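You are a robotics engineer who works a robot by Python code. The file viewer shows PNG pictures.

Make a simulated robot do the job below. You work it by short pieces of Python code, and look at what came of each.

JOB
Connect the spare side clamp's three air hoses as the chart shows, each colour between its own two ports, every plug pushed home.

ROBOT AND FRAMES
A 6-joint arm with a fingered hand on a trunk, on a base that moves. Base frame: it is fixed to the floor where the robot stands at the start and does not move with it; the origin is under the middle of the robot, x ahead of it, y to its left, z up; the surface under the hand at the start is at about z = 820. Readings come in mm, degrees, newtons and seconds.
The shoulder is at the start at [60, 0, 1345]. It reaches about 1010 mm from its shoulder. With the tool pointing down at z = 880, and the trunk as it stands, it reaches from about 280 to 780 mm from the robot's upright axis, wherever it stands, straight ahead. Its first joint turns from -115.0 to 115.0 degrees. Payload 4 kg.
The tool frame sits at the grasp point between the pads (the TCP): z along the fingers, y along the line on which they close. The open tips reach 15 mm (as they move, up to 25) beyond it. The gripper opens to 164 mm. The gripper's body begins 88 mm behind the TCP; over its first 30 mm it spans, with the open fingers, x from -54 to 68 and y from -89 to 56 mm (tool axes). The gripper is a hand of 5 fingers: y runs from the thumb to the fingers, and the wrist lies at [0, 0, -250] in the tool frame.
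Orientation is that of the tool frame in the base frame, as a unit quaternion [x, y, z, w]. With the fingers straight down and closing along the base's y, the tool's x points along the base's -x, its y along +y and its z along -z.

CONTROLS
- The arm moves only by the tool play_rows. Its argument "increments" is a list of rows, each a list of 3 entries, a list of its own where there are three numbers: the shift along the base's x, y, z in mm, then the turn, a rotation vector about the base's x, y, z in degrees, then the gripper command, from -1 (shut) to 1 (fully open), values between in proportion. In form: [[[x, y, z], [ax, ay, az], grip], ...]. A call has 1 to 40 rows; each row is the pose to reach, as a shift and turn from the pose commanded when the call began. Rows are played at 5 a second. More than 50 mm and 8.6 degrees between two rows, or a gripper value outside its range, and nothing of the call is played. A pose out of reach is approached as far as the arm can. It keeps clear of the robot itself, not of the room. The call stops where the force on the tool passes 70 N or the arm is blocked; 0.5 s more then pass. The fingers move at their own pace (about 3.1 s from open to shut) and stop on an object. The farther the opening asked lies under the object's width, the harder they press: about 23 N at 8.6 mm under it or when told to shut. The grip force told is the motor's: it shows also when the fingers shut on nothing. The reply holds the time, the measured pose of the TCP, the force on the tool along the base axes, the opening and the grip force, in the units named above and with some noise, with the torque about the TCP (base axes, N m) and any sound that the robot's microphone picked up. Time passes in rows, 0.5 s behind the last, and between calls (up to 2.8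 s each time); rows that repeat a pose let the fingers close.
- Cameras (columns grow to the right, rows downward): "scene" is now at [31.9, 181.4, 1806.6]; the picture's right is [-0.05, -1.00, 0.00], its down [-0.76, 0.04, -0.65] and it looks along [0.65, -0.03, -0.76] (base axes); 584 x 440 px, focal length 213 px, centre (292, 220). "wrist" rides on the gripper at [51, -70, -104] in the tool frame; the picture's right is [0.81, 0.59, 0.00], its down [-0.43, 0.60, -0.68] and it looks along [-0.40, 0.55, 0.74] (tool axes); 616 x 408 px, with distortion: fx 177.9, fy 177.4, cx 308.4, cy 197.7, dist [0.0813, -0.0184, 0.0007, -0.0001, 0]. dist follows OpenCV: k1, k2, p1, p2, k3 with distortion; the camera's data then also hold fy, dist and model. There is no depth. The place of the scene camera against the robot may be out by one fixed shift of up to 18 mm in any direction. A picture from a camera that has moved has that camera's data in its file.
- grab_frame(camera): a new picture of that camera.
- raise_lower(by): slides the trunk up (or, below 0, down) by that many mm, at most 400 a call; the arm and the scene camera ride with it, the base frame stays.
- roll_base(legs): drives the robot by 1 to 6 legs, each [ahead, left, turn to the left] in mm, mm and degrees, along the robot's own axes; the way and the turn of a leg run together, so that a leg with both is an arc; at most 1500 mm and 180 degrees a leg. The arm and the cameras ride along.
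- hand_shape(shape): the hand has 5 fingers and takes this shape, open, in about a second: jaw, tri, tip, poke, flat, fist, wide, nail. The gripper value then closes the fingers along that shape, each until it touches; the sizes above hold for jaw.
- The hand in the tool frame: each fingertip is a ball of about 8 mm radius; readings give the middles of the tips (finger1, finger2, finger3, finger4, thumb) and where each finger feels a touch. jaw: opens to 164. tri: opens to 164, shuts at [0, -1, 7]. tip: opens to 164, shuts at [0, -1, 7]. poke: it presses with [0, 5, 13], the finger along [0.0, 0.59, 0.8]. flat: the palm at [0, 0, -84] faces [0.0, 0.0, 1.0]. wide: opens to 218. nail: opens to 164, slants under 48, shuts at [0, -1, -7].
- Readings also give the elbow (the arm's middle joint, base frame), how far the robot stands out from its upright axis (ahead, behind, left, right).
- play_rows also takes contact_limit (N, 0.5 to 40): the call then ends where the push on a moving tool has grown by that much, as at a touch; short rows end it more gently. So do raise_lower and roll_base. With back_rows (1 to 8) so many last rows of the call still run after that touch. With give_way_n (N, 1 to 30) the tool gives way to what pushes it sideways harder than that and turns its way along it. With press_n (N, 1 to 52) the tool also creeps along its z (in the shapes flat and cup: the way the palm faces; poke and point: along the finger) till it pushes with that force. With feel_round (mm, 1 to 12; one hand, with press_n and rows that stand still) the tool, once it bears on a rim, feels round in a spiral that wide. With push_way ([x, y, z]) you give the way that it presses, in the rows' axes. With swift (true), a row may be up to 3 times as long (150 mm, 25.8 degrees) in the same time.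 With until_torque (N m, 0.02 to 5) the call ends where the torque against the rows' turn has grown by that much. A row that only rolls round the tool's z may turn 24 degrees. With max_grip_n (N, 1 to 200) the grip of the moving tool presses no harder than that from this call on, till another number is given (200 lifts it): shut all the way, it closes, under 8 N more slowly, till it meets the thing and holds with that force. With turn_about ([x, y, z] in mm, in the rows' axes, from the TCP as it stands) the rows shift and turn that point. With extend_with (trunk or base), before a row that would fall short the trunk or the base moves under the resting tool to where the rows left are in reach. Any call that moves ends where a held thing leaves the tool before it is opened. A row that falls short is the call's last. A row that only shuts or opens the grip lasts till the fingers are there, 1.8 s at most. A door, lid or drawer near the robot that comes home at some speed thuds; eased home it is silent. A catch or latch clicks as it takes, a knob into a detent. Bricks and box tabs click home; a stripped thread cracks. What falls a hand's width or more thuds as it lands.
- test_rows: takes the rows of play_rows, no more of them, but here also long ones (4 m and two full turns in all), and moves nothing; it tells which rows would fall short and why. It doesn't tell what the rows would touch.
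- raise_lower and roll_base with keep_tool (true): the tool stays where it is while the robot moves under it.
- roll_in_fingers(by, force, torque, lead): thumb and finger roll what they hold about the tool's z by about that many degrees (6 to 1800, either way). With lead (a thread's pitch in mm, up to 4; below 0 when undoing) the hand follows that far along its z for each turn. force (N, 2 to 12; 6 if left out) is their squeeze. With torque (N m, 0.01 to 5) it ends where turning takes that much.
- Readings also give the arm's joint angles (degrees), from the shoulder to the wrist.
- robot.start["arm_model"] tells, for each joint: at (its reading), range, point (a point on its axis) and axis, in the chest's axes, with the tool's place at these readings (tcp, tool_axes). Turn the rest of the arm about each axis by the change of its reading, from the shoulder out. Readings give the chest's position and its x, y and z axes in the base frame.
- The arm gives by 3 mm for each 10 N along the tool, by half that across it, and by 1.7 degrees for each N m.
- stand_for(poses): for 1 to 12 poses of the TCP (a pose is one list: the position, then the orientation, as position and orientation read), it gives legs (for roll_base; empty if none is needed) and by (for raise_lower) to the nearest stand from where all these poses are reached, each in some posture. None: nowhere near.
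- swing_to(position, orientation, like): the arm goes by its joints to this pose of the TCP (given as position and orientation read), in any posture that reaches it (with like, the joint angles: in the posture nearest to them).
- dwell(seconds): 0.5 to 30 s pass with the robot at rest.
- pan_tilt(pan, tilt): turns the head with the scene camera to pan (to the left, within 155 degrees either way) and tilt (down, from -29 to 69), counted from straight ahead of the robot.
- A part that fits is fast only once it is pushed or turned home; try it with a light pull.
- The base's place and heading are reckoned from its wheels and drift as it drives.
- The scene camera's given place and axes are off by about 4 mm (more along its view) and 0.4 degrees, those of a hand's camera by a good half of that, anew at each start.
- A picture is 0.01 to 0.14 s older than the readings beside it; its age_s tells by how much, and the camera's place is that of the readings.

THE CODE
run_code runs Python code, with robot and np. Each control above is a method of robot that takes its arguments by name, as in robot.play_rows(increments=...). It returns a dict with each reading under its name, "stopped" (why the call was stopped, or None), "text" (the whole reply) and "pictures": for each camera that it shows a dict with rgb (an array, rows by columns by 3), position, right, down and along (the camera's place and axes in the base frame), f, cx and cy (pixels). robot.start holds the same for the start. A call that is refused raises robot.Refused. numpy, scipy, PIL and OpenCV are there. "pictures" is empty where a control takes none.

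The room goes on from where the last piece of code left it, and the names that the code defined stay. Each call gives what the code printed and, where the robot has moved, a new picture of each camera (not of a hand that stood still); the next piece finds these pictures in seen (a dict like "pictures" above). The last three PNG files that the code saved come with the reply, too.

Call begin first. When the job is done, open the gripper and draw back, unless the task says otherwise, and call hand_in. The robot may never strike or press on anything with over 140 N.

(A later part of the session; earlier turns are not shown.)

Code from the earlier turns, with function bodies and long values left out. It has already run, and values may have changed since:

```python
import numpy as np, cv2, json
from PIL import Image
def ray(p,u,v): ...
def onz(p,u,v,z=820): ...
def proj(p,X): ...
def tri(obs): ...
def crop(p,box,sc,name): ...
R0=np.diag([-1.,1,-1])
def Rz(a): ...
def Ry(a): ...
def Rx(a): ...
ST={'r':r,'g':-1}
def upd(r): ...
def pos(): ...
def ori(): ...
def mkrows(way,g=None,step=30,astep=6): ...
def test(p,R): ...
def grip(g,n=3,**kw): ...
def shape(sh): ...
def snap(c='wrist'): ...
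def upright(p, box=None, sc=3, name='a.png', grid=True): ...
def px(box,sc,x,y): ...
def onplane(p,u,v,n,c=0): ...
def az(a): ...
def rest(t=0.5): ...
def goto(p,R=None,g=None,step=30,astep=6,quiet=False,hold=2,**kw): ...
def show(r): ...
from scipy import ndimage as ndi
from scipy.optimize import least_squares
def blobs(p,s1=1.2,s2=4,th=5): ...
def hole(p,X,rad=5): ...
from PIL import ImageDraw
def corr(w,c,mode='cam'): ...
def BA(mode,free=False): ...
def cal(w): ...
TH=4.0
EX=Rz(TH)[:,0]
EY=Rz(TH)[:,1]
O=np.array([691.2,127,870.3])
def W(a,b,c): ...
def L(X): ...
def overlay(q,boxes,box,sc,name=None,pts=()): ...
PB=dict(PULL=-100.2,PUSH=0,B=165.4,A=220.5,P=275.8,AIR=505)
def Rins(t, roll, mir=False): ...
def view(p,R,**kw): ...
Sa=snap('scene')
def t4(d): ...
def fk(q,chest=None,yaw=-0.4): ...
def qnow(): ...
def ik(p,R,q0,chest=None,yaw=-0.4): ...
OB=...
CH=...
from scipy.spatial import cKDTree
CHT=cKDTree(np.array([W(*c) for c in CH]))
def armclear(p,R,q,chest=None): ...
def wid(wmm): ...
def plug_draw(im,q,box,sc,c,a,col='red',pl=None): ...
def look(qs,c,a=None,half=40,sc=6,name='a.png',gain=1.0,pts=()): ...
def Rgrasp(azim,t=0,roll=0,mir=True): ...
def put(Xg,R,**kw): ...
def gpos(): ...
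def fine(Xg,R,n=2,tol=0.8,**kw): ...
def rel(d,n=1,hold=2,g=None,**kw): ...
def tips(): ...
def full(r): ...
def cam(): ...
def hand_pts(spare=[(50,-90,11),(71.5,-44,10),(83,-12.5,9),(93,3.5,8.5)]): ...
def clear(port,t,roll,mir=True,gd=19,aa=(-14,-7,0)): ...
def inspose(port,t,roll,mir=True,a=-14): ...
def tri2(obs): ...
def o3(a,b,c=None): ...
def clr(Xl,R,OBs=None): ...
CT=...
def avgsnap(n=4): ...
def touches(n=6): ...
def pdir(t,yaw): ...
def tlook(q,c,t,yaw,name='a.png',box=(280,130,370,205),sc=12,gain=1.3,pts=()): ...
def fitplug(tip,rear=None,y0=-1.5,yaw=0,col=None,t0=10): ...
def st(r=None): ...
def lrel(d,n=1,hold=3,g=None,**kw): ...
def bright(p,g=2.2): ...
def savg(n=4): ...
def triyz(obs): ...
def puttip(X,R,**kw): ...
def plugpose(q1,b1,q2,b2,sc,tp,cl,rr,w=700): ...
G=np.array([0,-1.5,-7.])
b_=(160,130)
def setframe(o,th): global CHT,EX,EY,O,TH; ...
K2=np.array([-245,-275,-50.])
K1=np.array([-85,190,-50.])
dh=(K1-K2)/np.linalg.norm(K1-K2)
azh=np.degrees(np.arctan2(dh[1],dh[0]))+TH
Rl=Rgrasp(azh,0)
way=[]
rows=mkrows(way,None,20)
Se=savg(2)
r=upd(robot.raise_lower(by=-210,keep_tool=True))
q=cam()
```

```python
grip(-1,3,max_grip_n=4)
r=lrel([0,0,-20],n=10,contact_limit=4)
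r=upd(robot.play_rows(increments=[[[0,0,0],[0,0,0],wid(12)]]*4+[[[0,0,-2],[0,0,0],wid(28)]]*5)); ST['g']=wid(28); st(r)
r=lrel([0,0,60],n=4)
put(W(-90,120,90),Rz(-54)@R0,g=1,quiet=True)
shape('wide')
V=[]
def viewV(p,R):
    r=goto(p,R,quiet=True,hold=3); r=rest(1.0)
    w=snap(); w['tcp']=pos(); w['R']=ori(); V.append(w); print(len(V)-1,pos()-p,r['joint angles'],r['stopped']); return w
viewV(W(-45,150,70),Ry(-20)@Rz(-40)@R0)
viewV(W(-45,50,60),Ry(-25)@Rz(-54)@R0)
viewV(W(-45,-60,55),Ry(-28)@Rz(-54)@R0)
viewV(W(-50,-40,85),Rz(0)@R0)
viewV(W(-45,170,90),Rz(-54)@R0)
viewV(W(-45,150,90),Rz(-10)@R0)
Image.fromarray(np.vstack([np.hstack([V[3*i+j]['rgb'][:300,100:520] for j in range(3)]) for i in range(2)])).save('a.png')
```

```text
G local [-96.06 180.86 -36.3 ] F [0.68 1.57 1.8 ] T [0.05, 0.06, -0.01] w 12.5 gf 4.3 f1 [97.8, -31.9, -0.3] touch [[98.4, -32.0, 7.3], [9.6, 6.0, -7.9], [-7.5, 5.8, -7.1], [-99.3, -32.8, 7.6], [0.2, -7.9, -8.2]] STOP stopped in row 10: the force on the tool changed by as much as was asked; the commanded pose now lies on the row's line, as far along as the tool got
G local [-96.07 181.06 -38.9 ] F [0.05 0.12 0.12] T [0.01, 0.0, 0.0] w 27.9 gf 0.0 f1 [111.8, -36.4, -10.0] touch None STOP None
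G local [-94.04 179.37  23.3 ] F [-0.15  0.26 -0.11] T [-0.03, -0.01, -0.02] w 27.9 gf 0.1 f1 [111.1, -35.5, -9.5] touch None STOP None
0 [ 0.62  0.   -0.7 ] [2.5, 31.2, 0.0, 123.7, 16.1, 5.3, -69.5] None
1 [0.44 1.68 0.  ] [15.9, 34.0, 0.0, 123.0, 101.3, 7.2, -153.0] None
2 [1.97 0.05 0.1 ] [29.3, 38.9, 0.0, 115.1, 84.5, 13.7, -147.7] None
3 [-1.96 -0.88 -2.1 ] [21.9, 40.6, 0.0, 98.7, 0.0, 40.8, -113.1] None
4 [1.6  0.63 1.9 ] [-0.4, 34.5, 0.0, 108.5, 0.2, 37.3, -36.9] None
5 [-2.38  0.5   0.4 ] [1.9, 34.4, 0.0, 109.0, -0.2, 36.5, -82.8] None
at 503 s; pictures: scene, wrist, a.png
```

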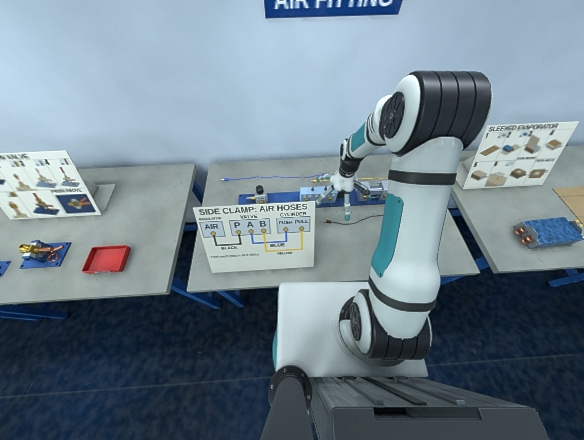

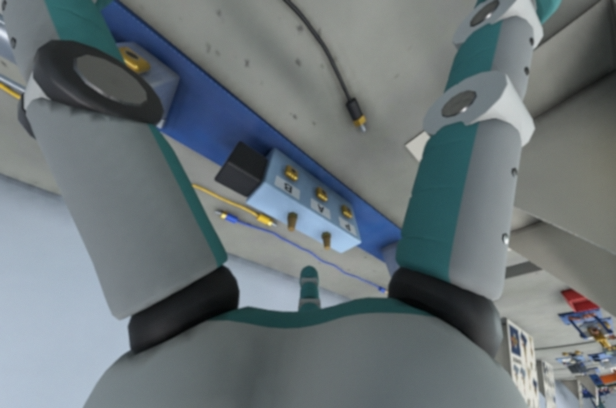

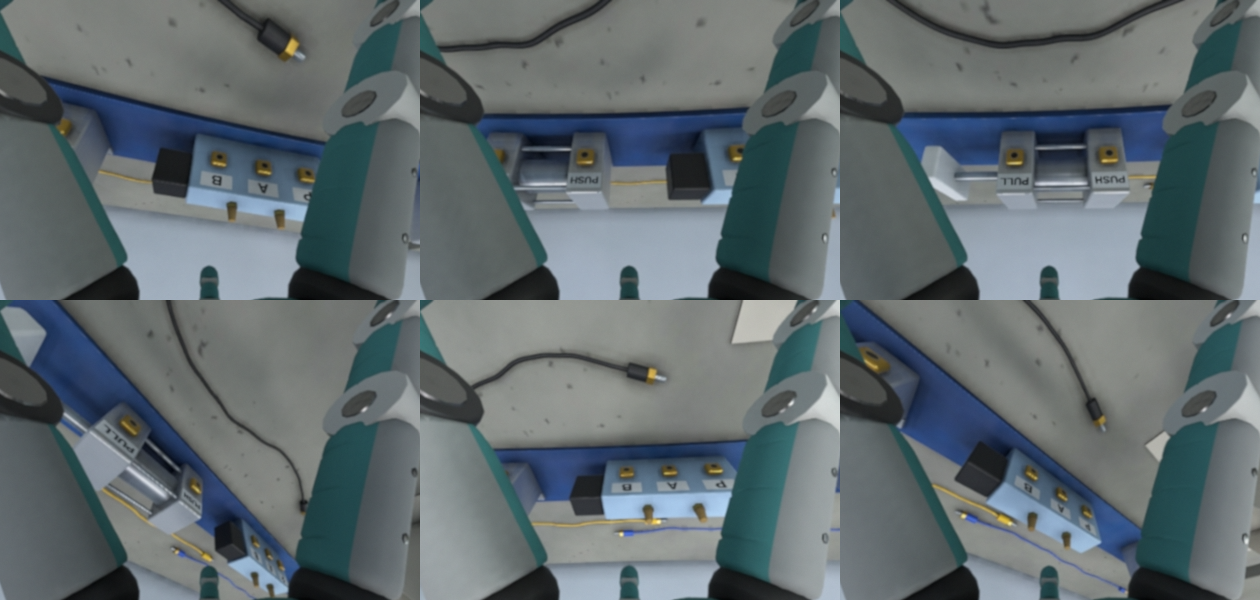

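```python
print(ST['r']['fingertips'])
def hole2(p,X,rad=9):
    u,v=proj(p,X)[0]
    if not(20<u<595 and 20<v<385): return None
    rgb=p['rgb'].astype(float); iu,iv=int(round(u)),int(round(v)); h=rad+8
    sub=rgb[iv-h:iv+h+1,iu-h:iu+h+1]
    if sub.shape[:2]!=(2*h+1,2*h+1): return None
    br=(sub[...,0]-sub[...,2])/(sub[...,0]+sub[...,2]+20)
    m=br>0.17; lab,n=ndi.label(m)
    if n==0: return None
    k=1+np.argmax(ndi.sum(m,lab,range(1,n+1))); m=lab==k
    if m.sum()<60: return None
    pts_=np.argwhere(m)[:,::-1].astype(np.int32); hull=np.zeros(m.shape,np.uint8); cv2.fillConvexPoly(hull,cv2.convexHull(pts_),1)
    inner=ndi.binary_erosion(hull>0,iterations=1)
    g=ndi.gaussian_filter(sub[...,0],.6); cl=(ndi.grey_closing(g,size=(9,9))-g)*inner
    if cl.max()<15: return None
    w=np.clip(cl-0.55*cl.max(),0,None); lab,_=ndi.label(w>0); w*=lab==lab.flat[w.argmax()]
    cy,cx=ndi.center_of_mass(w); return iu-h+cx,iv-h+cy
def reloc(Qs,name='a.png',skip=()):
    obs=[];tiles=[]
    for i,q in enumerate(Qs):
        for n,b in PB.items():
            X=W(0,b,0); u,v=proj(q,X)[0]
            if (X-q['position'])@q['along']<50 or not(190<u<425 and v<290): continue
            h=hole2(q,X)
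            if h is None or (i,n) in skip: continue
            obs.append((i,n,*h))
            im=Image.fromarray(q['rgb']).crop((int(u)-18,int(v)-18,int(u)+18,int(v)+18)).resize((144,144),Image.BICUBIC); d=ImageDraw.Draw(im)
            x,y=(h[0]-int(u)+18.5)*4,(h[1]-int(v)+18.5)*4; d.ellipse([x-2,y-2,x+2,y+2],fill='red'); d.text((2,2),'%d %s'%(i,n),fill='white'); tiles.append(np.array(im))
    def f(x): return np.concatenate([proj(Qs[i],x[:3]+Rz(x[3])@[0,PB[n],0])[0]-[u,v] for i,n,u,v in obs]+[[(x[2]-870.3)/2]])
    o=least_squares(f,np.r_[O,TH],loss='soft_l1',f_scale=.5)
    print('O,TH',o.x); print([(i,n,np.round(e,1).tolist()) for (i,n,_,_),e in zip(obs,o.fun[:-1].reshape(-1,2))])
    while len(tiles)%8: tiles.append(np.zeros_like(tiles[0]))
    Image.fromarray(np.vstack([np.hstack(tiles[k:k+8]) for k in range(0,len(tiles),8)])).save(name)
    return o.x
Qn=[cal(w) for w in V]
x=reloc(Qn)
```

```text
[[109.1, -34.6, -7.0], [67.5, 93.4, -10.1], [-67.8, 95.1, -10.1], [-108.4, -34.7, -6.3], [0.1, -117.1, -12.8]]
O,TH [695.44  93.62 868.12   3.05]
[(0, 'B', [0.2, 0.8]), (0, 'A', [-0.6, 0.3]), (0, 'P', [-1.1, -0.1]), (1, 'PUSH', [2.8, 1.4]), (1, 'B', [-0.7, 0.3]), (2, 'PULL', [2.6, 1.7]), (2, 'PUSH', [-0.9, 1.2]), (3, 'PULL', [5.1, -2.2]), (3, 'PUSH', [2.0, -4.6]), (4, 'B', [0.4, 0.5]), (4, 'A', [-0.0, -0.2]), (4, 'P', [-0.1, -0.6]), (5, 'B', [4.8, -3.4]), (5, 'A', [3.1, -4.6])]
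at 503 s; pictures: a.png
```

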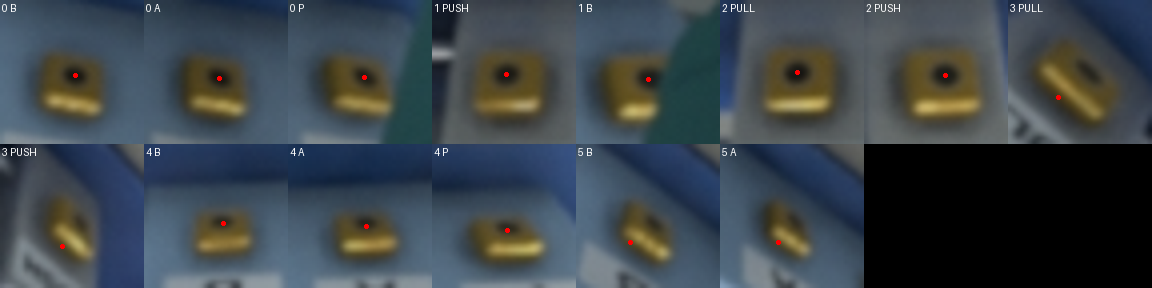

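```python
def reloc(Qs,name='a.png',skip=(),man={},wz=2):
    obs=[];tiles=[]
    for i,q in enumerate(Qs):
        for n,b in PB.items():
            X=W(0,b,0); u,v=proj(q,X)[0]
            if (X-q['position'])@q['along']<50 or not(190<u<425 and v<290): continue
            h=hole2(q,X) if (i,n) not in man else (int(u)-18.5+man[i,n][0]/4,int(v)-18.5+man[i,n][1]/4)
            if h is None or (i,n) in skip: continue
            obs.append((i,n,*h))
            im=Image.fromarray(q['rgb']).crop((int(u)-18,int(v)-18,int(u)+18,int(v)+18)).resize((144,144),Image.BICUBIC); d=ImageDraw.Draw(im)
            x,y=(h[0]-int(u)+18.5)*4,(h[1]-int(v)+18.5)*4; d.ellipse([x-2,y-2,x+2,y+2],fill='red'); d.text((2,2),'%d %s'%(i,n),fill='white'); tiles.append(np.array(im))
    def f(x): return np.concatenate([proj(Qs[i],x[:3]+Rz(x[3])@[0,PB[n],0])[0]-[u,v] for i,n,u,v in obs]+[[(x[2]-870.3)/wz]])
    o=least_squares(f,np.r_[O,TH],loss='soft_l1',f_scale=.5)
    print('O,TH',o.x); print([(i,n,np.round(e,1).tolist()) for (i,n,_,_),e in zip(obs,o.fun[:-1].reshape(-1,2))])
    while len(tiles)%8: tiles.append(np.zeros_like(tiles[0]))
    Image.fromarray(np.vstack([np.hstack(tiles[k:k+8]) for k in range(0,len(tiles),8)])).save(name)
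    return o.x,obs
x,obs=reloc(Qn,skip=[(1,'B')],man={(3,'PULL'):(81,70),(3,'PUSH'):(84,66),(5,'B'):(79,75),(5,'A'):(78,74)})
for n in PB:
    ob=[(Qn[i],u,v) for i,m,u,v in obs if m==n]
    if len(ob)>1: X,e=tri(ob); print(n,Rz(x[3]).T@(X-x[:3]),np.abs(e).max())
```

```text
O,TH [689.18  92.23 870.64   2.27]
[(0, 'B', [0.1, -0.0]), (0, 'A', [-0.1, 0.1]), (0, 'P', [-0.1, 0.3]), (1, 'PUSH', [0.1, -0.1]), (2, 'PULL', [-0.2, -0.2]), (2, 'PUSH', [-0.1, -0.1]), (3, 'PULL', [0.4, 0.1]), (3, 'PUSH', [-0.6, 2.8]), (4, 'B', [-0.6, -1.0]), (4, 'A', [-0.3, -1.3]), (4, 'P', [0.3, -1.3]), (5, 'B', [-0.1, 1.0]), (5, 'A', [-0.7, 0.9])]
PULL [   0.52 -100.33   -0.2 ] 0.2
PUSH [-1.75 -0.84  0.17] 1.8
B [  0.81 165.62  -0.97] 1.1
A [ -0.2  220.57   0.23] 1.3
P [  2.84 277.68  -2.44] 0.6
at 503 s; pictures: a.png
```

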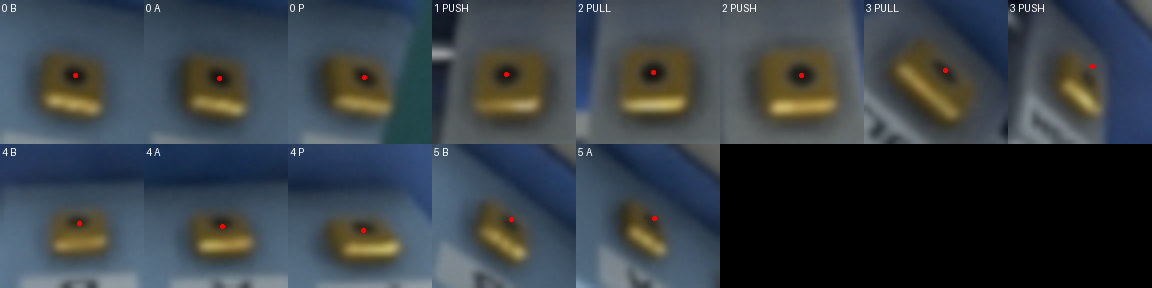

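```python
setframe([689.2,92.2,870.5],2.27)
look([Qn[0],Qn[4]],W(-92,185,-43),None,half=50,sc=7,gain=1.4)
```

```text
box (325, -8) box (269, 23)
at 503 s; pictures: a.png
```

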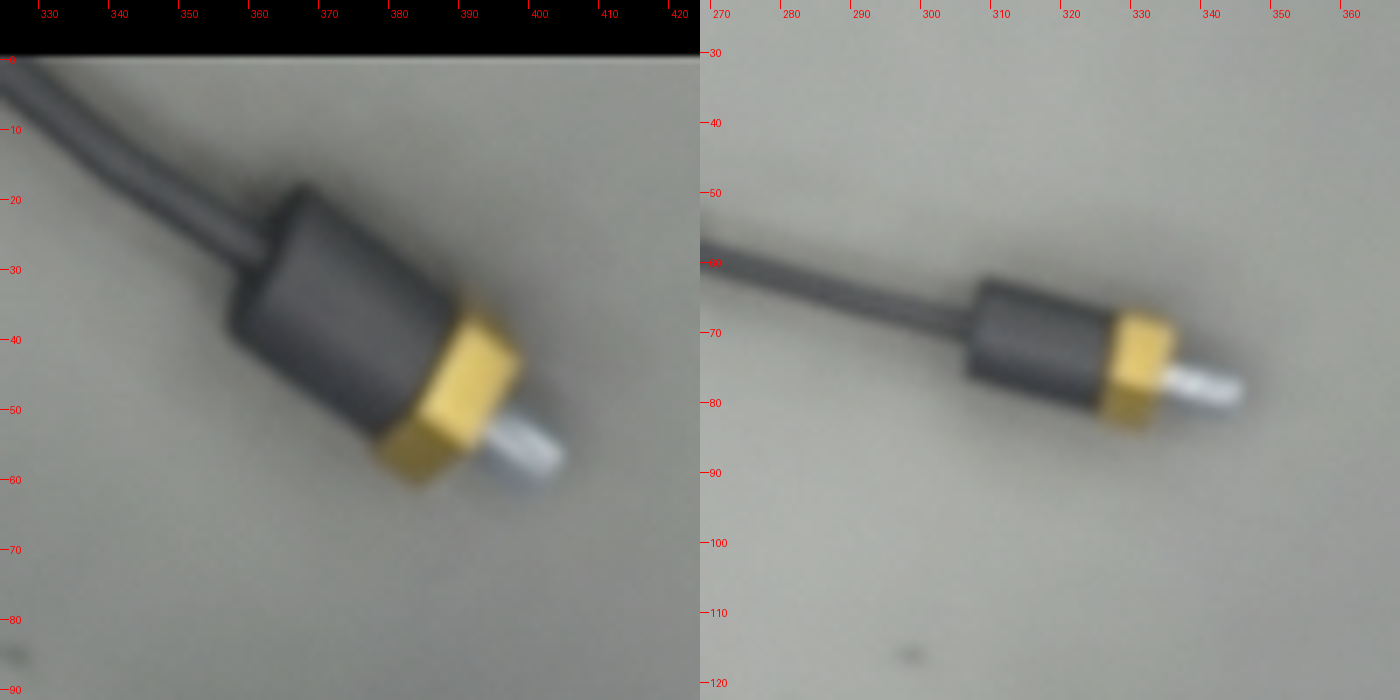

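```python
cP,a,azp=plugpose(Qn[0],(325,-8),Qn[4],(269,23),7,[(550,466),(1243,393)],[(447,390),(1137,370)],[(263,256),(974,326)])
PL=dict(body=(-11,11,6.5),col=(11,19,7.8),nose=(19,31.5,3.3))
print(L(cP)); look([Qn[0],Qn[4]],cP,a,half=40,sc=8,gain=1.4,name='b.png')
G=np.array([0,-1.8,7.])
goto(W(-80,130,110),Rz(-70)@R0,quiet=True)
shape('tri'); grip(wid(27),10,max_grip_n=30)
Rg=Rgrasp(azp,0)
put(W(*(L(cP)+[0,-20,50])),Rg,quiet=True)
fine([cP[0],cP[1],845],Rg); print(ST['r']['fingertips'])
q=avgsnap(2); look([q],cP,a,half=50,sc=8,gain=1.3)
```

```text
[595.85 303.77 821.39] [592.19 286.45 822.63] [587.02 260.35 821.3 ] 0.7
len 44.317452978057624
centre [589.36 272.09 821.77] azim 78.49968967948382
[-92.63 183.7  -48.73]
box (343, 4) box (287, 33) 
fine err [1.36 0.07 0.9 ] ang [0.09 0.07 0.3 ]
[[110.8, -36.0, -9.8], [11.6, 17.8, 6.0], [-12.5, 17.5, 6.3], [-112.9, -36.0, -9.8], [0.6, -20.9, 7.1]]
box (266, 104)
at 517 s; pictures: scene, wrist, b.png, a.png
```

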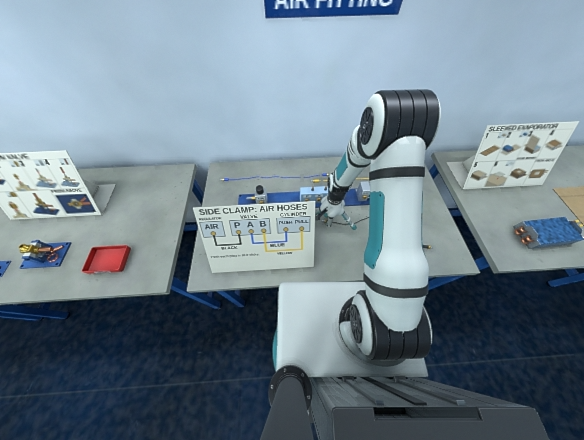

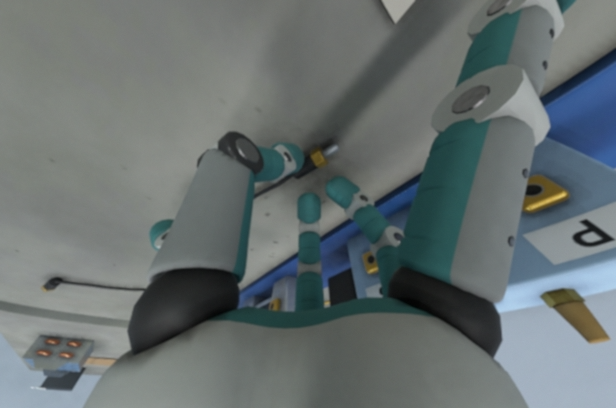

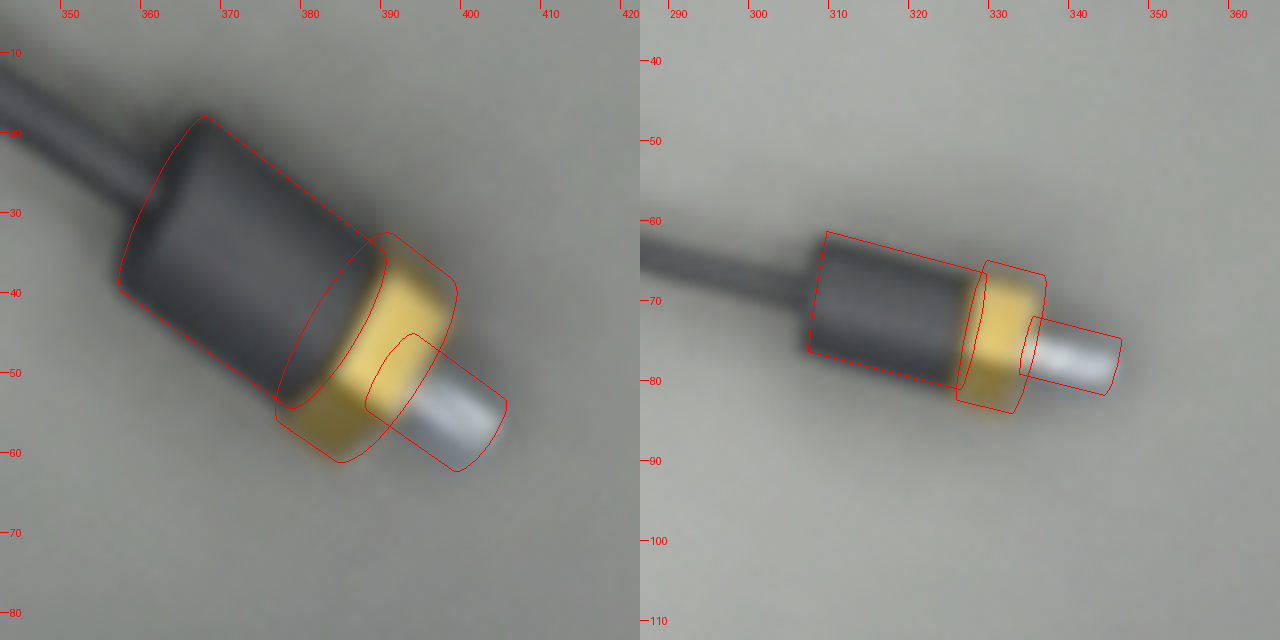

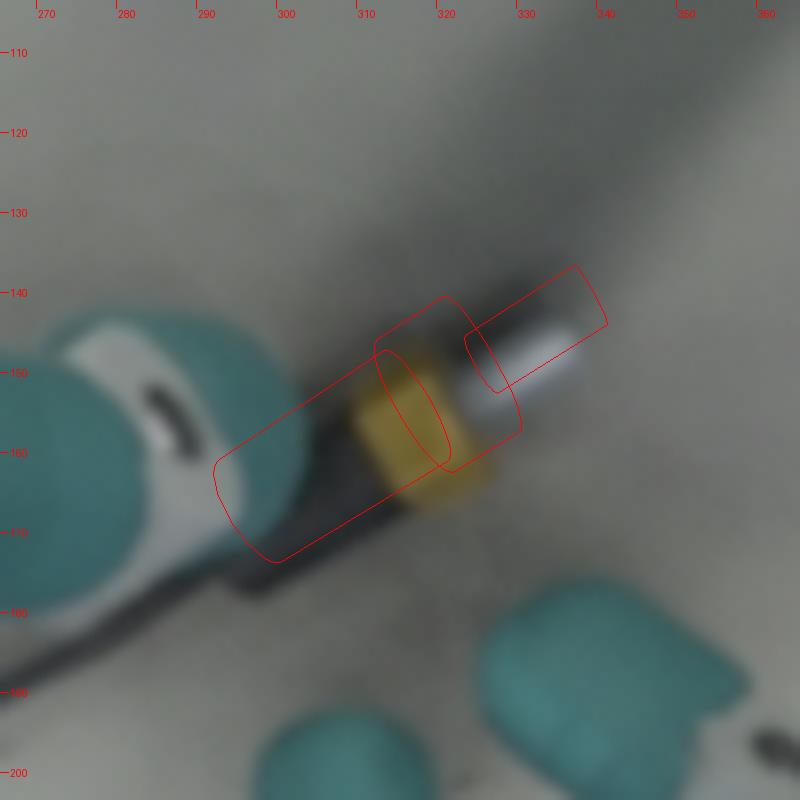

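```python
ZP=827.4
def flatfit(q,box,sc,tip,col,rear=None,az0=0):
    T=px(box,sc,*tip);C=px(box,sc,*col);Rr=None if rear is None else px(box,sc,*rear)
    def f(x):
        c=np.array([x[0],x[1],ZP]);a=Rz(x[2])[:,0]
        r=list(proj(q,c+31*a)[0]-T)+list(proj(q,c+15*a)[0]-C)
        if Rr is not None: r+=list(proj(q,c-11*a)[0]-Rr)
        return r
    t0=onz(q,*T,ZP);c0=onz(q,*C,ZP);az0=np.degrees(np.arctan2(*(t0-c0)[[1,0]]))
    o=least_squares(f,[c0[0],c0[1],az0]); c=np.array([o.x[0],o.x[1],ZP]); print('c',c,L(c),'az',o.x[2].round(1),'res',o.fun); return c,Rz(o.x[2])[:,0],o.x[2]
cP,a,azp=flatfit(q,(266,104),8,(575,345),(424,428),(230,550))
look([q],cP,a,half=50,sc=8,gain=1.3,name='b.png')
def pick(cP,azp,back=0.5,f=6,pn=4):
    a=Rz(azp)[:,0]; Rg=Rgrasp(azp,0); X=cP-a*back
    fine([X[0],X[1],838],Rg)
    r=rel([0,0,-12],n=10,contact_limit=2.5); print(gpos()-X,ST['r']['fingertips'])
    r=upd(robot.play_rows(increments=[[[0,0,0],[0,0,0],-1]]*9,press_n=pn,max_grip_n=f)); ST['g']=-1; full(r)
    r=rel([0,0,16],n=4); full(r)
pick(cP,azp)
q=avgsnap(2); tlook(q,[0.5,-1.5,8],0,0)
```

```text
c [588.75 269.44 827.4 ] [-93.35 181.08 -43.1 ] az 77.4 res [-0.5  -0.08  0.82  0.1  -0.32 -0.02]
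box (264, 110) 
fine err [-0.87 -0.25  0.59] ang [ 0.05 -0.25 -0.15]
t 522.1 pos [589.3, 268.9, 835.5] F [-0.9, -0.5, 1.6] T [0.01, 0.03, 0.02] w 27.5 gf 0.0 q [-1.4, 47.0, 0.0, 113.7, 0.2, 19.0, 12.7] STOP stopped in row 9: the force on the tool changed by as much as was asked; the commanded pose now lies on the row's line, as far along as the tool got
   >> touch: [-, -, -, -, [-0.5, -23.0, 15.9]]
   >> stopped in row 9: the force on the tool changed by as much as was asked; the commanded pose now lies on the row's line, as far along as the tool got
[-1.07  0.35  1.09] [[110.8, -36.0, -9.8], [11.6, 17.8, 6.0], [-12.5, 17.5, 6.3], [-112.9, -36.0, -9.8], [0.6, -20.9, 7.1]]
time: 525.0 | position: [589.5, 268.7, 835.8] | mean force: [-0.34, 0.55, 3.61] | torque: [0.04, 0.01, -0.01] | gripper_width: 10.3 | finger_force: 5.4 | fingertips: [[95.6, -30.2, 1.7], [8.3, 11.2, 6.7], [-7.5, 10.9, 7.1], [-92.4, -29.6, 3.8], [0.2, -12.3, 6.7]] | touch: [-, [7.9, 6.8, 8.3], [-7.6, 6.1, 8.0], -, [0.4, -8.5, 9.2]] | joint angles: [-1.4, 47.0, 0.0, 113.7, 0.2, 18.9, 12.7]
t 526.7 pos [588.9, 268.3, 851.1] F [-0.16, 0.1, -0.35] T [0.0, -0.05, -0.02] w 10.4 gf 5.9 q [-1.3, 44.7, 0.0, 114.6, 0.1, 20.2, 12.7] STOP None
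   >> touch: [-, [7.6, 4.8, 7.8], [-7.3, 4.8, 7.7], -, [-0.3, -8.0, 7.9]]
time: 526.7 | position: [588.9, 268.3, 851.1] | mean force: [-0.16, 0.1, -0.35] | torque: [0.0, -0.05, -0.02] | gripper_width: 10.4 | finger_force: 5.9 | fingertips: [[89.9, -29.7, 4.6], [8.3, 10.8, 6.3], [-7.5, 10.9, 7.1], [-89.0, -29.3, 4.5], [-0.3, -14.1, 7.6]] | touch: [-, [7.6, 4.8, 7.8], [-7.3, 4.8, 7.7], -, [-0.3, -8.0, 7.9]] | joint angles: [-1.3, 44.7, 0.0, 114.6, 0.1, 20.2, 12.7]
at 527 s; pictures: scene, wrist, b.png, a.png
```

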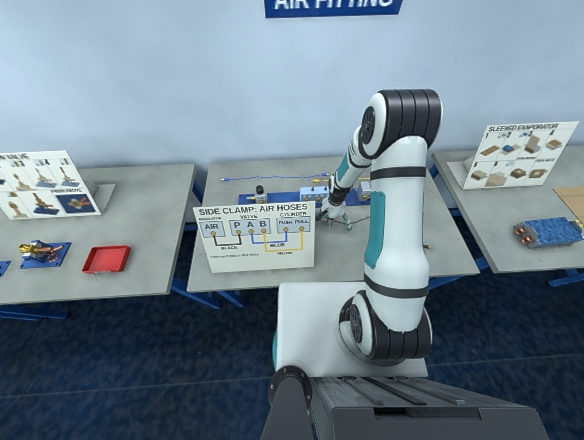

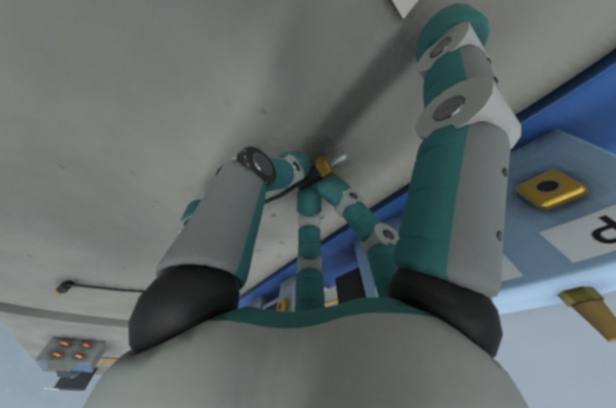

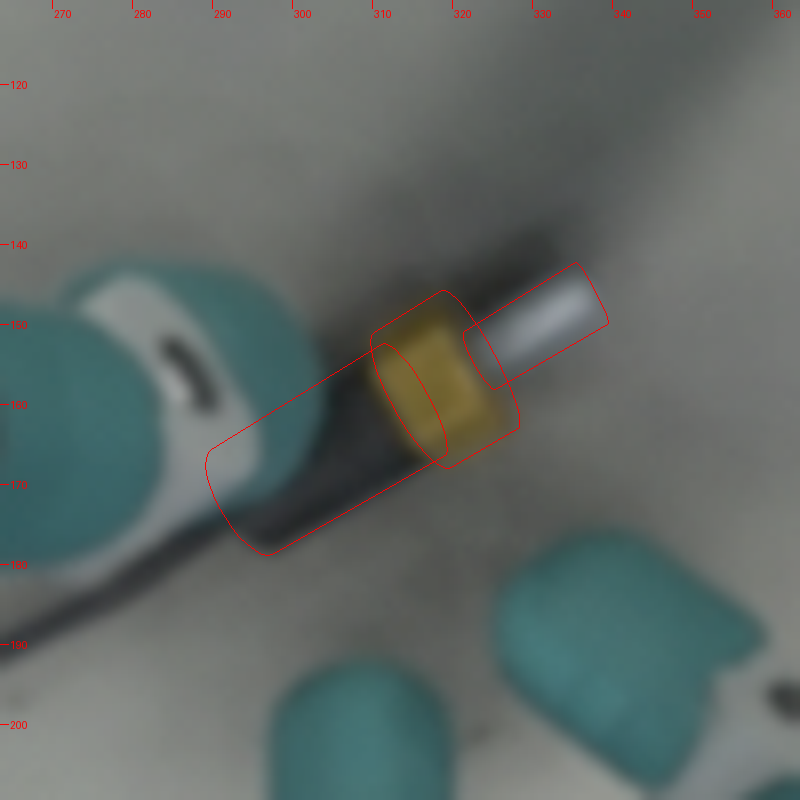

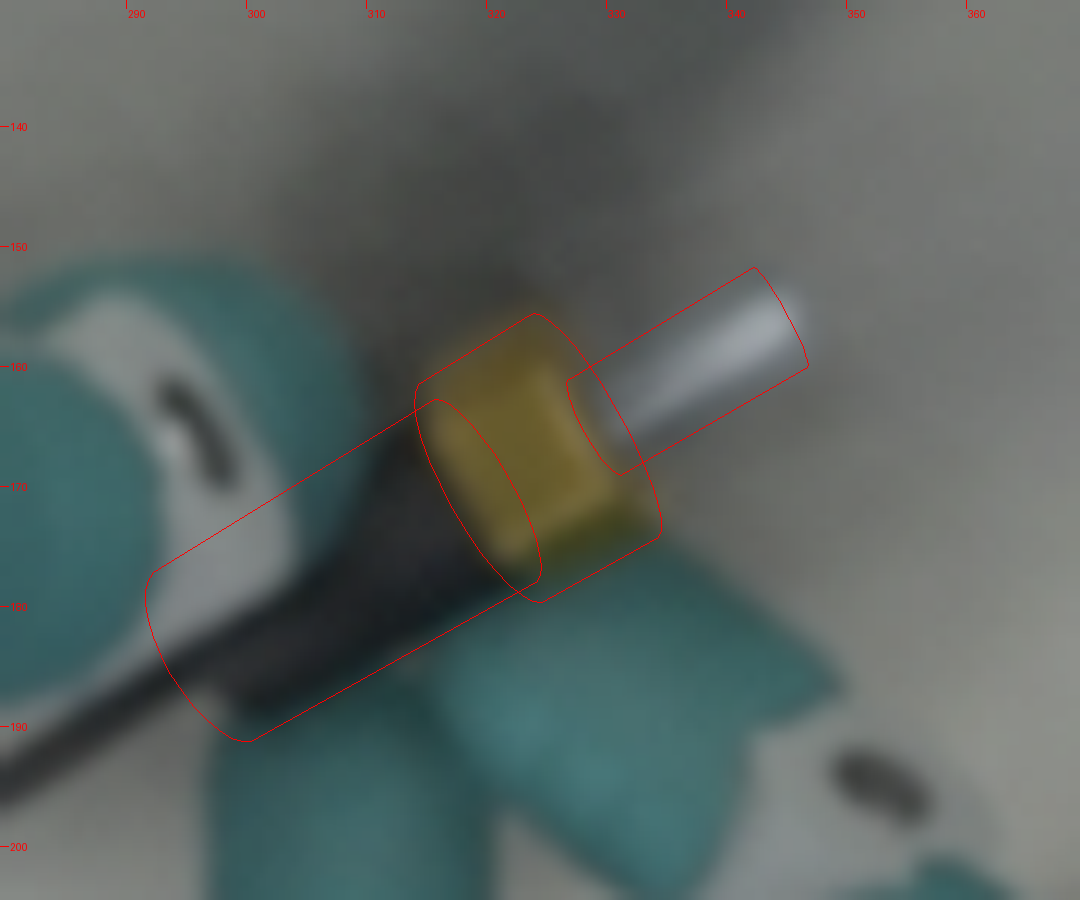

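```python
G=np.array([0.5,-1.5,7.])
def Rl_(t,roll,yaw=0): return Rz(TH+yaw)@Rins(t,roll,True)
HP=hand_pts()
print(clr(np.array([28,140,45.5]),Rins(14,15,True)),clr(np.array([28,140,45.5]),Rins(30,15,True)))
put(W(-95,165,70),ori(),step=12,quiet=True)
put(W(-40,140,80),Rl_(14,15),step=10,astep=4,quiet=True); st()
put(W(28,140,70),Rl_(14,15),step=10,quiet=True)
fine(W(28,140,60),Rl_(14,15)); st(); print(ST['r']['joint angles'])
q=avgsnap(2); tlook(q,[0.5,-1.5,8.6],0,0,box=(240,110,400,230),sc=7,pts=[W(a_,137,39) for a_ in (9,20,31,42,54)])
```

```text
[58.05  4.59  1.94 55.02  3.25 99.  ] [65.28  6.05  0.91 50.01  2.93 99.  ]
G local [-39.36 140.22  80.13] F [-0.04 -0.03 -0.35] T [-0.03, -0.01, -0.01] w 9.2 gf 6.3 f1 [89.4, -28.8, 5.5] touch [None, [9.2, 4.6, 7.6], [-7.6, 4.8, 7.8], None, [0.1, -8.5, 7.9]] STOP None
fine err [-0.07  0.47 -0.35] ang [ 0.16  0.06 -0.27]
G local [ 27.95 140.47  59.65] F [ 0.05 -0.13 -0.36] T [-0.02, -0.02, -0.05] w 10.2 gf 5.8 f1 [89.4, -28.8, 5.5] touch [None, [9.1, 5.3, 8.0], [-7.9, 5.5, 6.2], None, [0.3, -7.8, 7.6]] STOP None
[9.9, 41.9, 0.0, 103.2, 38.0, 29.6, 46.3]
at 539 s; pictures: scene, wrist, a.png
```

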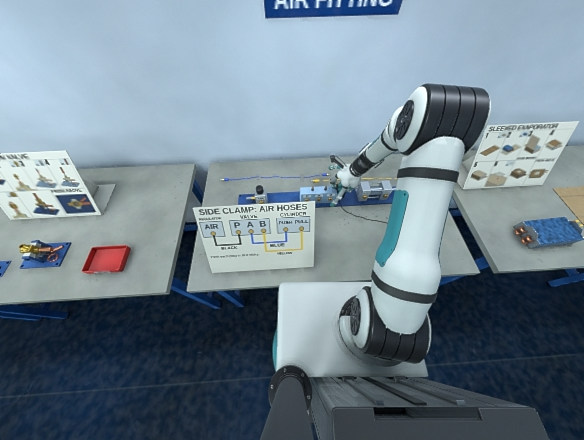

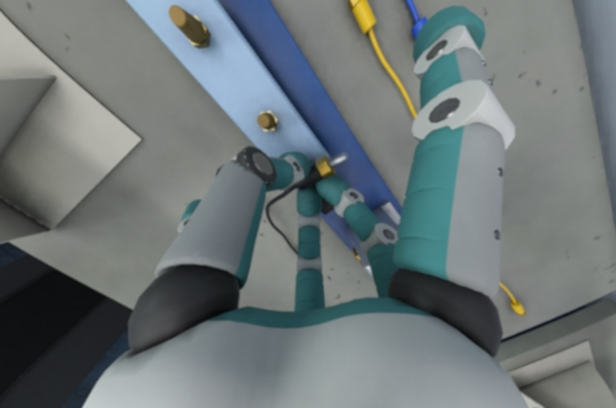

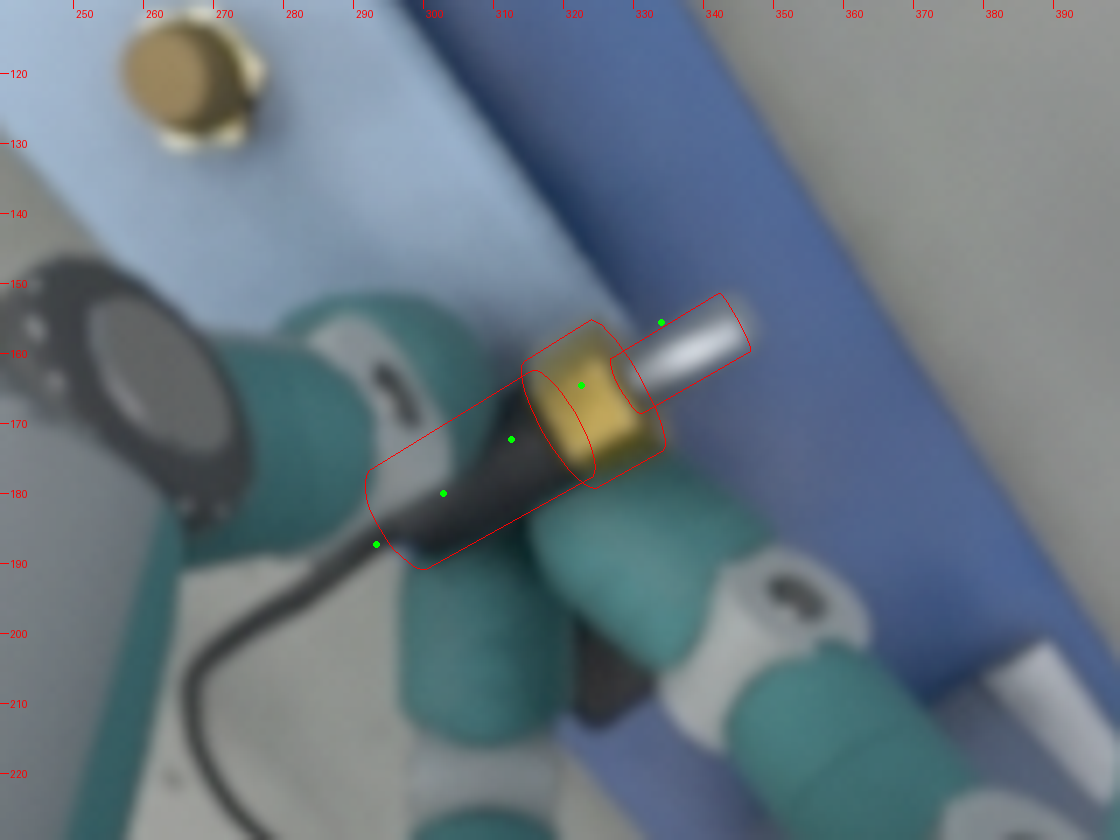

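```python
def st(r=None):
    r=r or ST['r']; t=r.get('touch')
    print('G',L(gpos()),'F',Rz(TH).T@np.array(r.get('mean force',r['force'])),'w',r['gripper_width'],'gf',r['finger_force'],'f1',r['fingertips'][0],'touch',t,'STOP' if r['stopped'] else '',r['stopped'] or '')
    for l in r['text'].split('\n'):
        if l.split(':')[0] not in ('time','position','orientation','force','mean force','torque','gripper_width','finger_force','shape','fingertips','joint angles','elbow',"joints allow a turn about the tool's z of",'trunk travel left (down, up)','robot x, y, heading','stands out','chest position','chest axes','head pan, tilt','touch') and not l.startswith('stopped'): print('   >>',l)
def tile(q,c=None,t=0,yaw=0,box=(285,135,365,200),sc=5):
    T=dict(CT); T['rgb']=(255*(q['rgb']/255.)**(1/1.3)).astype(np.uint8); im=upright(T,box,sc,None)
    if c is not None: plug_draw(im,T,np.array(box),sc,np.array(c,float),pdir(t,yaw))
    return np.array(im)
def sheet(ims,n=3,name='a.png'):
    ims=list(ims)
    while len(ims)%n: ims.append(np.zeros_like(ims[0]))
    Image.fromarray(np.vstack([np.hstack(ims[k:k+n]) for k in range(0,len(ims),n)])).save(name)
lrel([0,0,-7],3); ims=[]
for i in range(6):
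    r=lrel([0,0,-1.3],2,hold=5); ims.append(tile(snap(),[0.5,-1.5,7],14))
    if r['stopped'] or abs(r['mean force'][2])>5: break
sheet(ims)
```

```text
G [ 27.57 140.99  53.75] F [-0.37 -0.65  2.03] w 10.5 gf 6.2 f1 [89.4, -28.8, 5.5] touch [None, [9.0, 5.0, 8.0], [-8.8, 5.2, 10.0], None, [0.6, -7.8, 8.4]]  
G [ 27.91 139.57  52.25] F [-0.4  -0.41  4.28] w 10.4 gf 6.6 f1 [89.4, -28.8, 5.5] touch [None, [8.8, 4.1, 7.7], [-8.8, 4.3, 9.8], None, [-0.5, -9.1, 8.4]]  
G [ 27.89 139.07  51.75] F [-0.92 -1.08  7.59] w 10.8 gf 6.5 f1 [89.4, -28.8, 5.5] touch [None, [9.4, 4.1, 7.4], [-8.3, 4.2, 10.9], None, [0.7, -9.1, 8.1]]
at 543 s; pictures: scene, wrist, a.png
```

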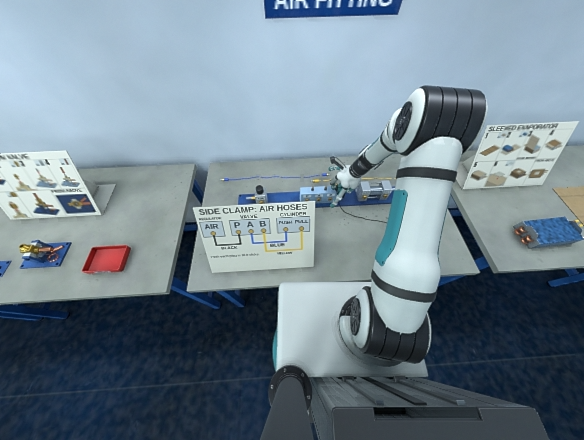

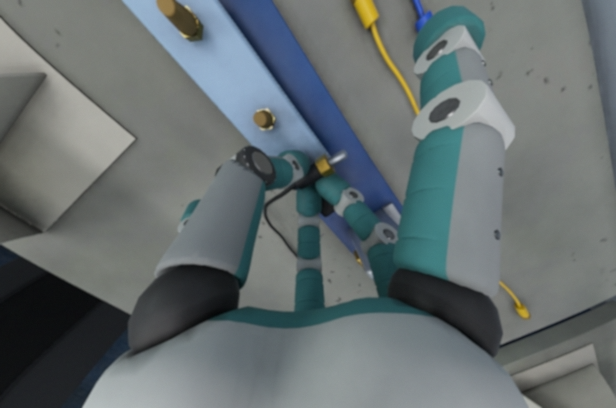

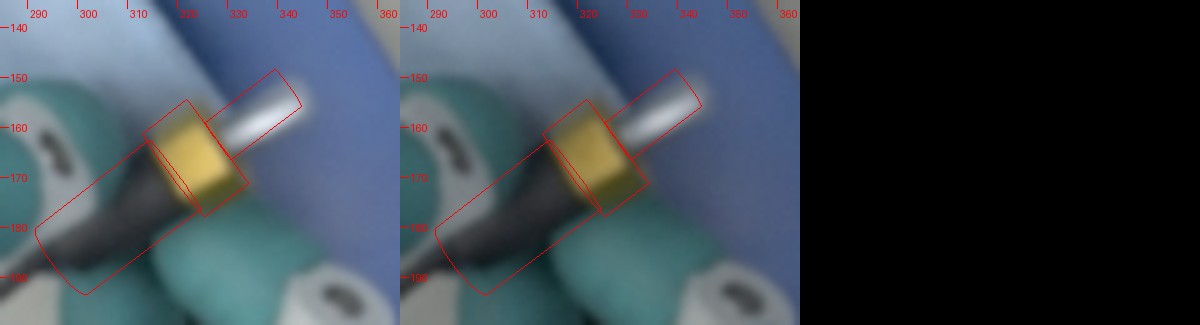

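```python
lrel([0,0,8],3)
BX=[((9,137,-40),(52,305,39)),((14,97,-20),(49,137,22))]
a1=np.array(overlay(Qn[4],BX,(240,140,360,235),6));a2=np.array(overlay(Qn[0],BX,(240,120,360,215),6));a3=np.array(overlay(Qn[5],BX,(210,130,330,225),6));a4=np.array(overlay(Qn[1],BX,(320,120,440,215),6))
sheet([a1,a2,a3,a4],2)
```

```text
G [ 28.84 140.23  59.15] F [-0.02 -0.12 -0.31] w 10.4 gf 6.0 f1 [89.4, -28.8, 5.5] touch [None, [8.8, 6.1, 8.8], [-7.8, 5.4, 7.8], None, [-0.2, -8.0, 8.0]]
at 544 s; pictures: scene, wrist, a.png
```

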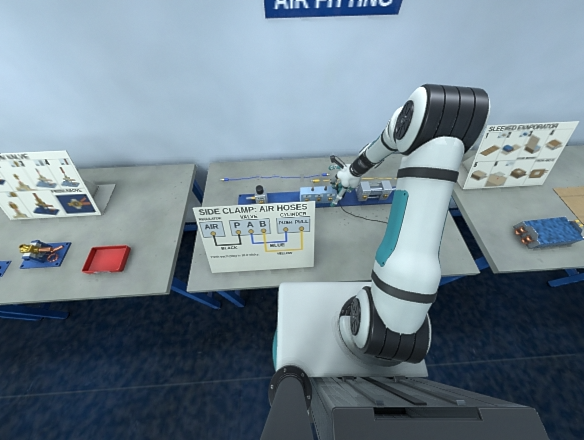

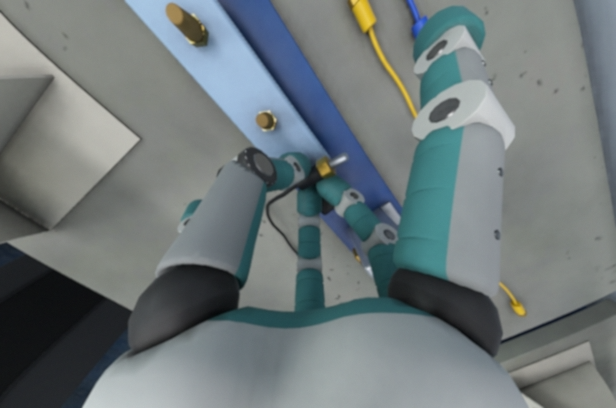

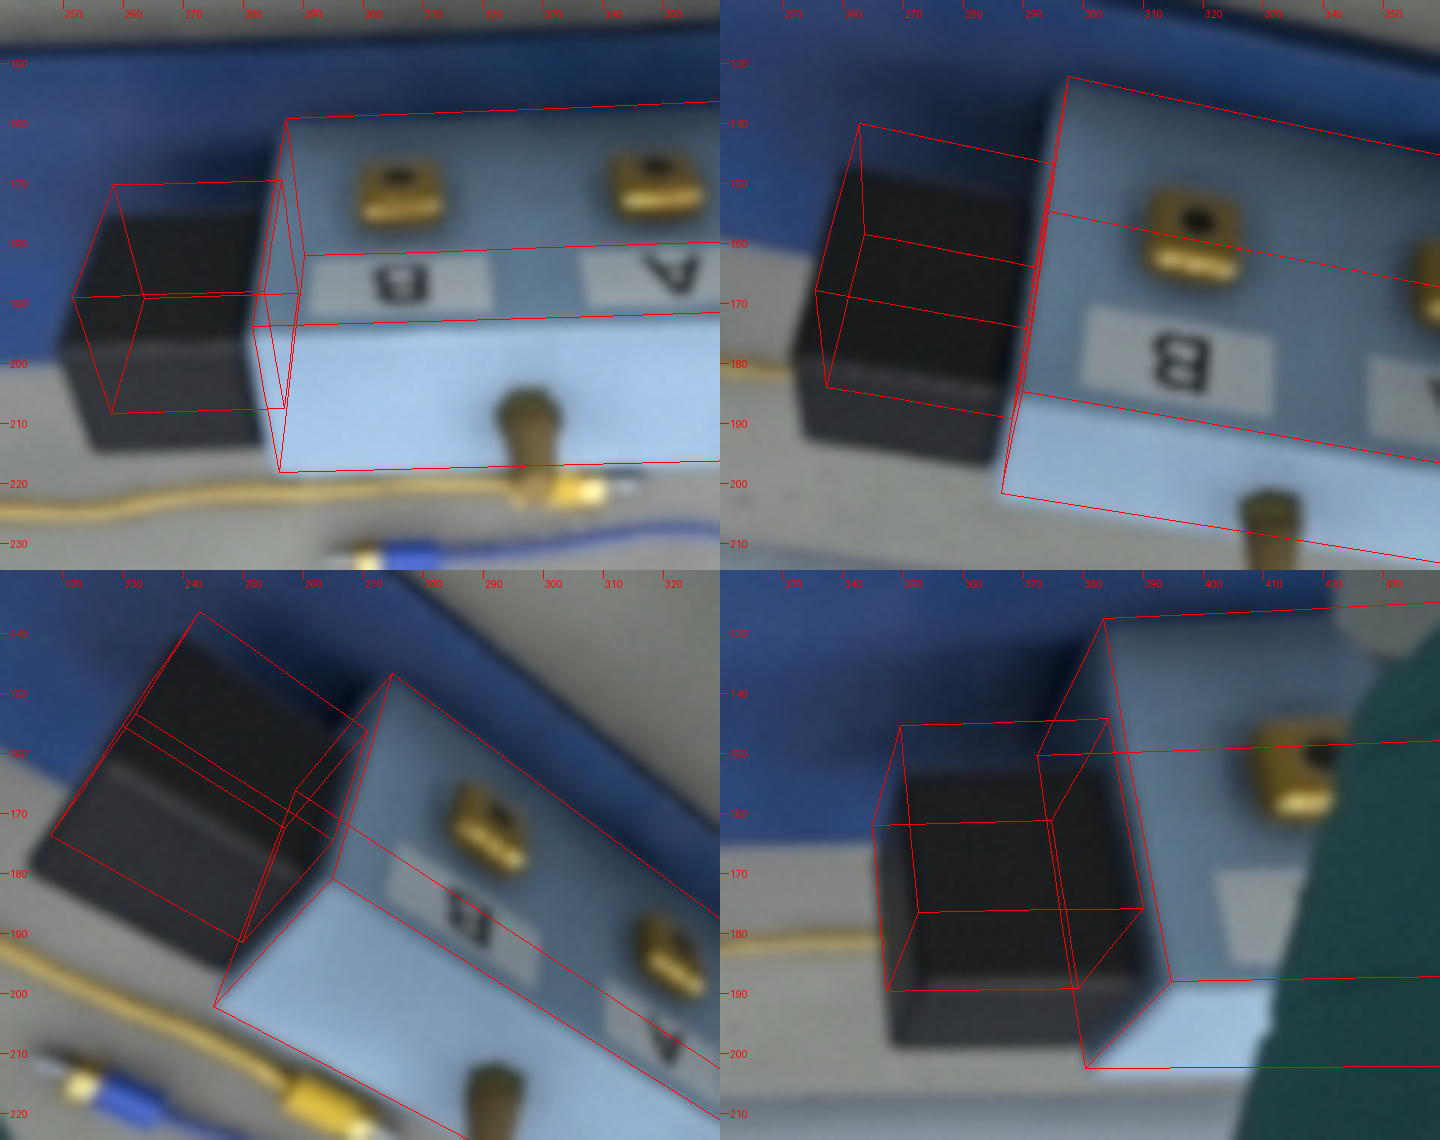

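```python
OB=[b for i,b in enumerate(OB) if i not in (3,4)]+[((9,135.5,-40),(52,305.5,41)),((13,95,-10),(49,137,38))]
Ra=Rl_(14,-27)
print(clr(np.array([28,302,47.5]),Rins(14,-27,True)))
p=W(28,302,47)-Ra@G; qq,e=ik(p,Ra,[-10,40,100,-50,30,140],yaw=-1); print(qq,e,armclear(p,Ra,qq))
test(W(28,302,90)-Ra@G,Ra)
lrel([0,0,40],3)
put(W(20,220,100),Rl_(0,0),step=10,astep=4,quiet=True); st(); print(ST['r']['joint angles'])
put(W(28,302,90),Rl_(5,-27),step=10,astep=4,quiet=True); st(); print(ST['r']['joint angles'])
put(W(28,302,70),Ra,step=10,astep=3,quiet=True)
fine(W(28,302,60),Ra); st(); print(ST['r']['joint angles'])
q=avgsnap(2); tlook(q,[0.5,-1.5,8.6],3,0,box=(240,110,400,230),sc=7,pts=[W(a_,305.5,40) for a_ in (9,20,31,42,52)])
```

```text
[56.92  7.71  3.91 56.22  1.06 56.72]
[-26.06  49.01  95.42 -47.27  42.83 146.94] 4.775938235696891e-13 73.8914787937231
every row is in reach
fingertips at the last pose, as now bent (base frame): [[789.0, 434.0, 968.0], [712.0, 386.0, 968.0], [697.0, 383.0, 963.0], [617.0, 407.0, 929.0], [704.0, 405.0, 954.0]]
G [ 30.36 140.87  97.65] F [-0.25  0.09 -0.61] w 10.6 gf 6.0 f1 [89.4, -28.8, 5.5] touch [None, [8.7, 6.4, 7.9], [-8.0, 5.4, 7.7], None, [-0.2, -6.9, 7.9]]  
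G [ 17.78 219.74  99.89] F [-0.1  -0.28 -0.2 ] w 9.5 gf 6.2 f1 [89.4, -28.8, 5.5] touch [None, [9.3, 5.1, 7.6], [-8.2, 4.7, 8.7], None, [-0.2, -7.9, 7.8]]  
[-5.7, 39.5, 0.0, 96.0, -0.3, 44.3, 92.5]
G [ 28.16 301.9   92.03] F [-0.26 -0.38 -0.6 ] w 9.1 gf 5.7 f1 [89.4, -28.8, 5.5] touch [None, [9.7, 5.8, 7.9], [-7.9, 4.5, 9.1], None, [-0.1, -8.1, 8.1]]  
[-25.0, 47.1, 0.0, 88.7, -33.4, 54.4, 132.6]
fine err [1.55 0.85 0.78] ang [ 0.33 -0.29 -0.31]
G [ 29.58 302.79  60.78] F [-0.01 -0.06 -0.14] w 9.0 gf 6.1 f1 [89.4, -28.8, 5.5] touch [None, [9.4, 4.7, 7.6], [-7.2, 5.6, 8.4], None, [0.3, -7.9, 7.9]]  
[-26.2, 47.0, 0.0, 96.2, -46.4, 43.2, 146.1]
at 555 s; pictures: scene, wrist, a.png
```

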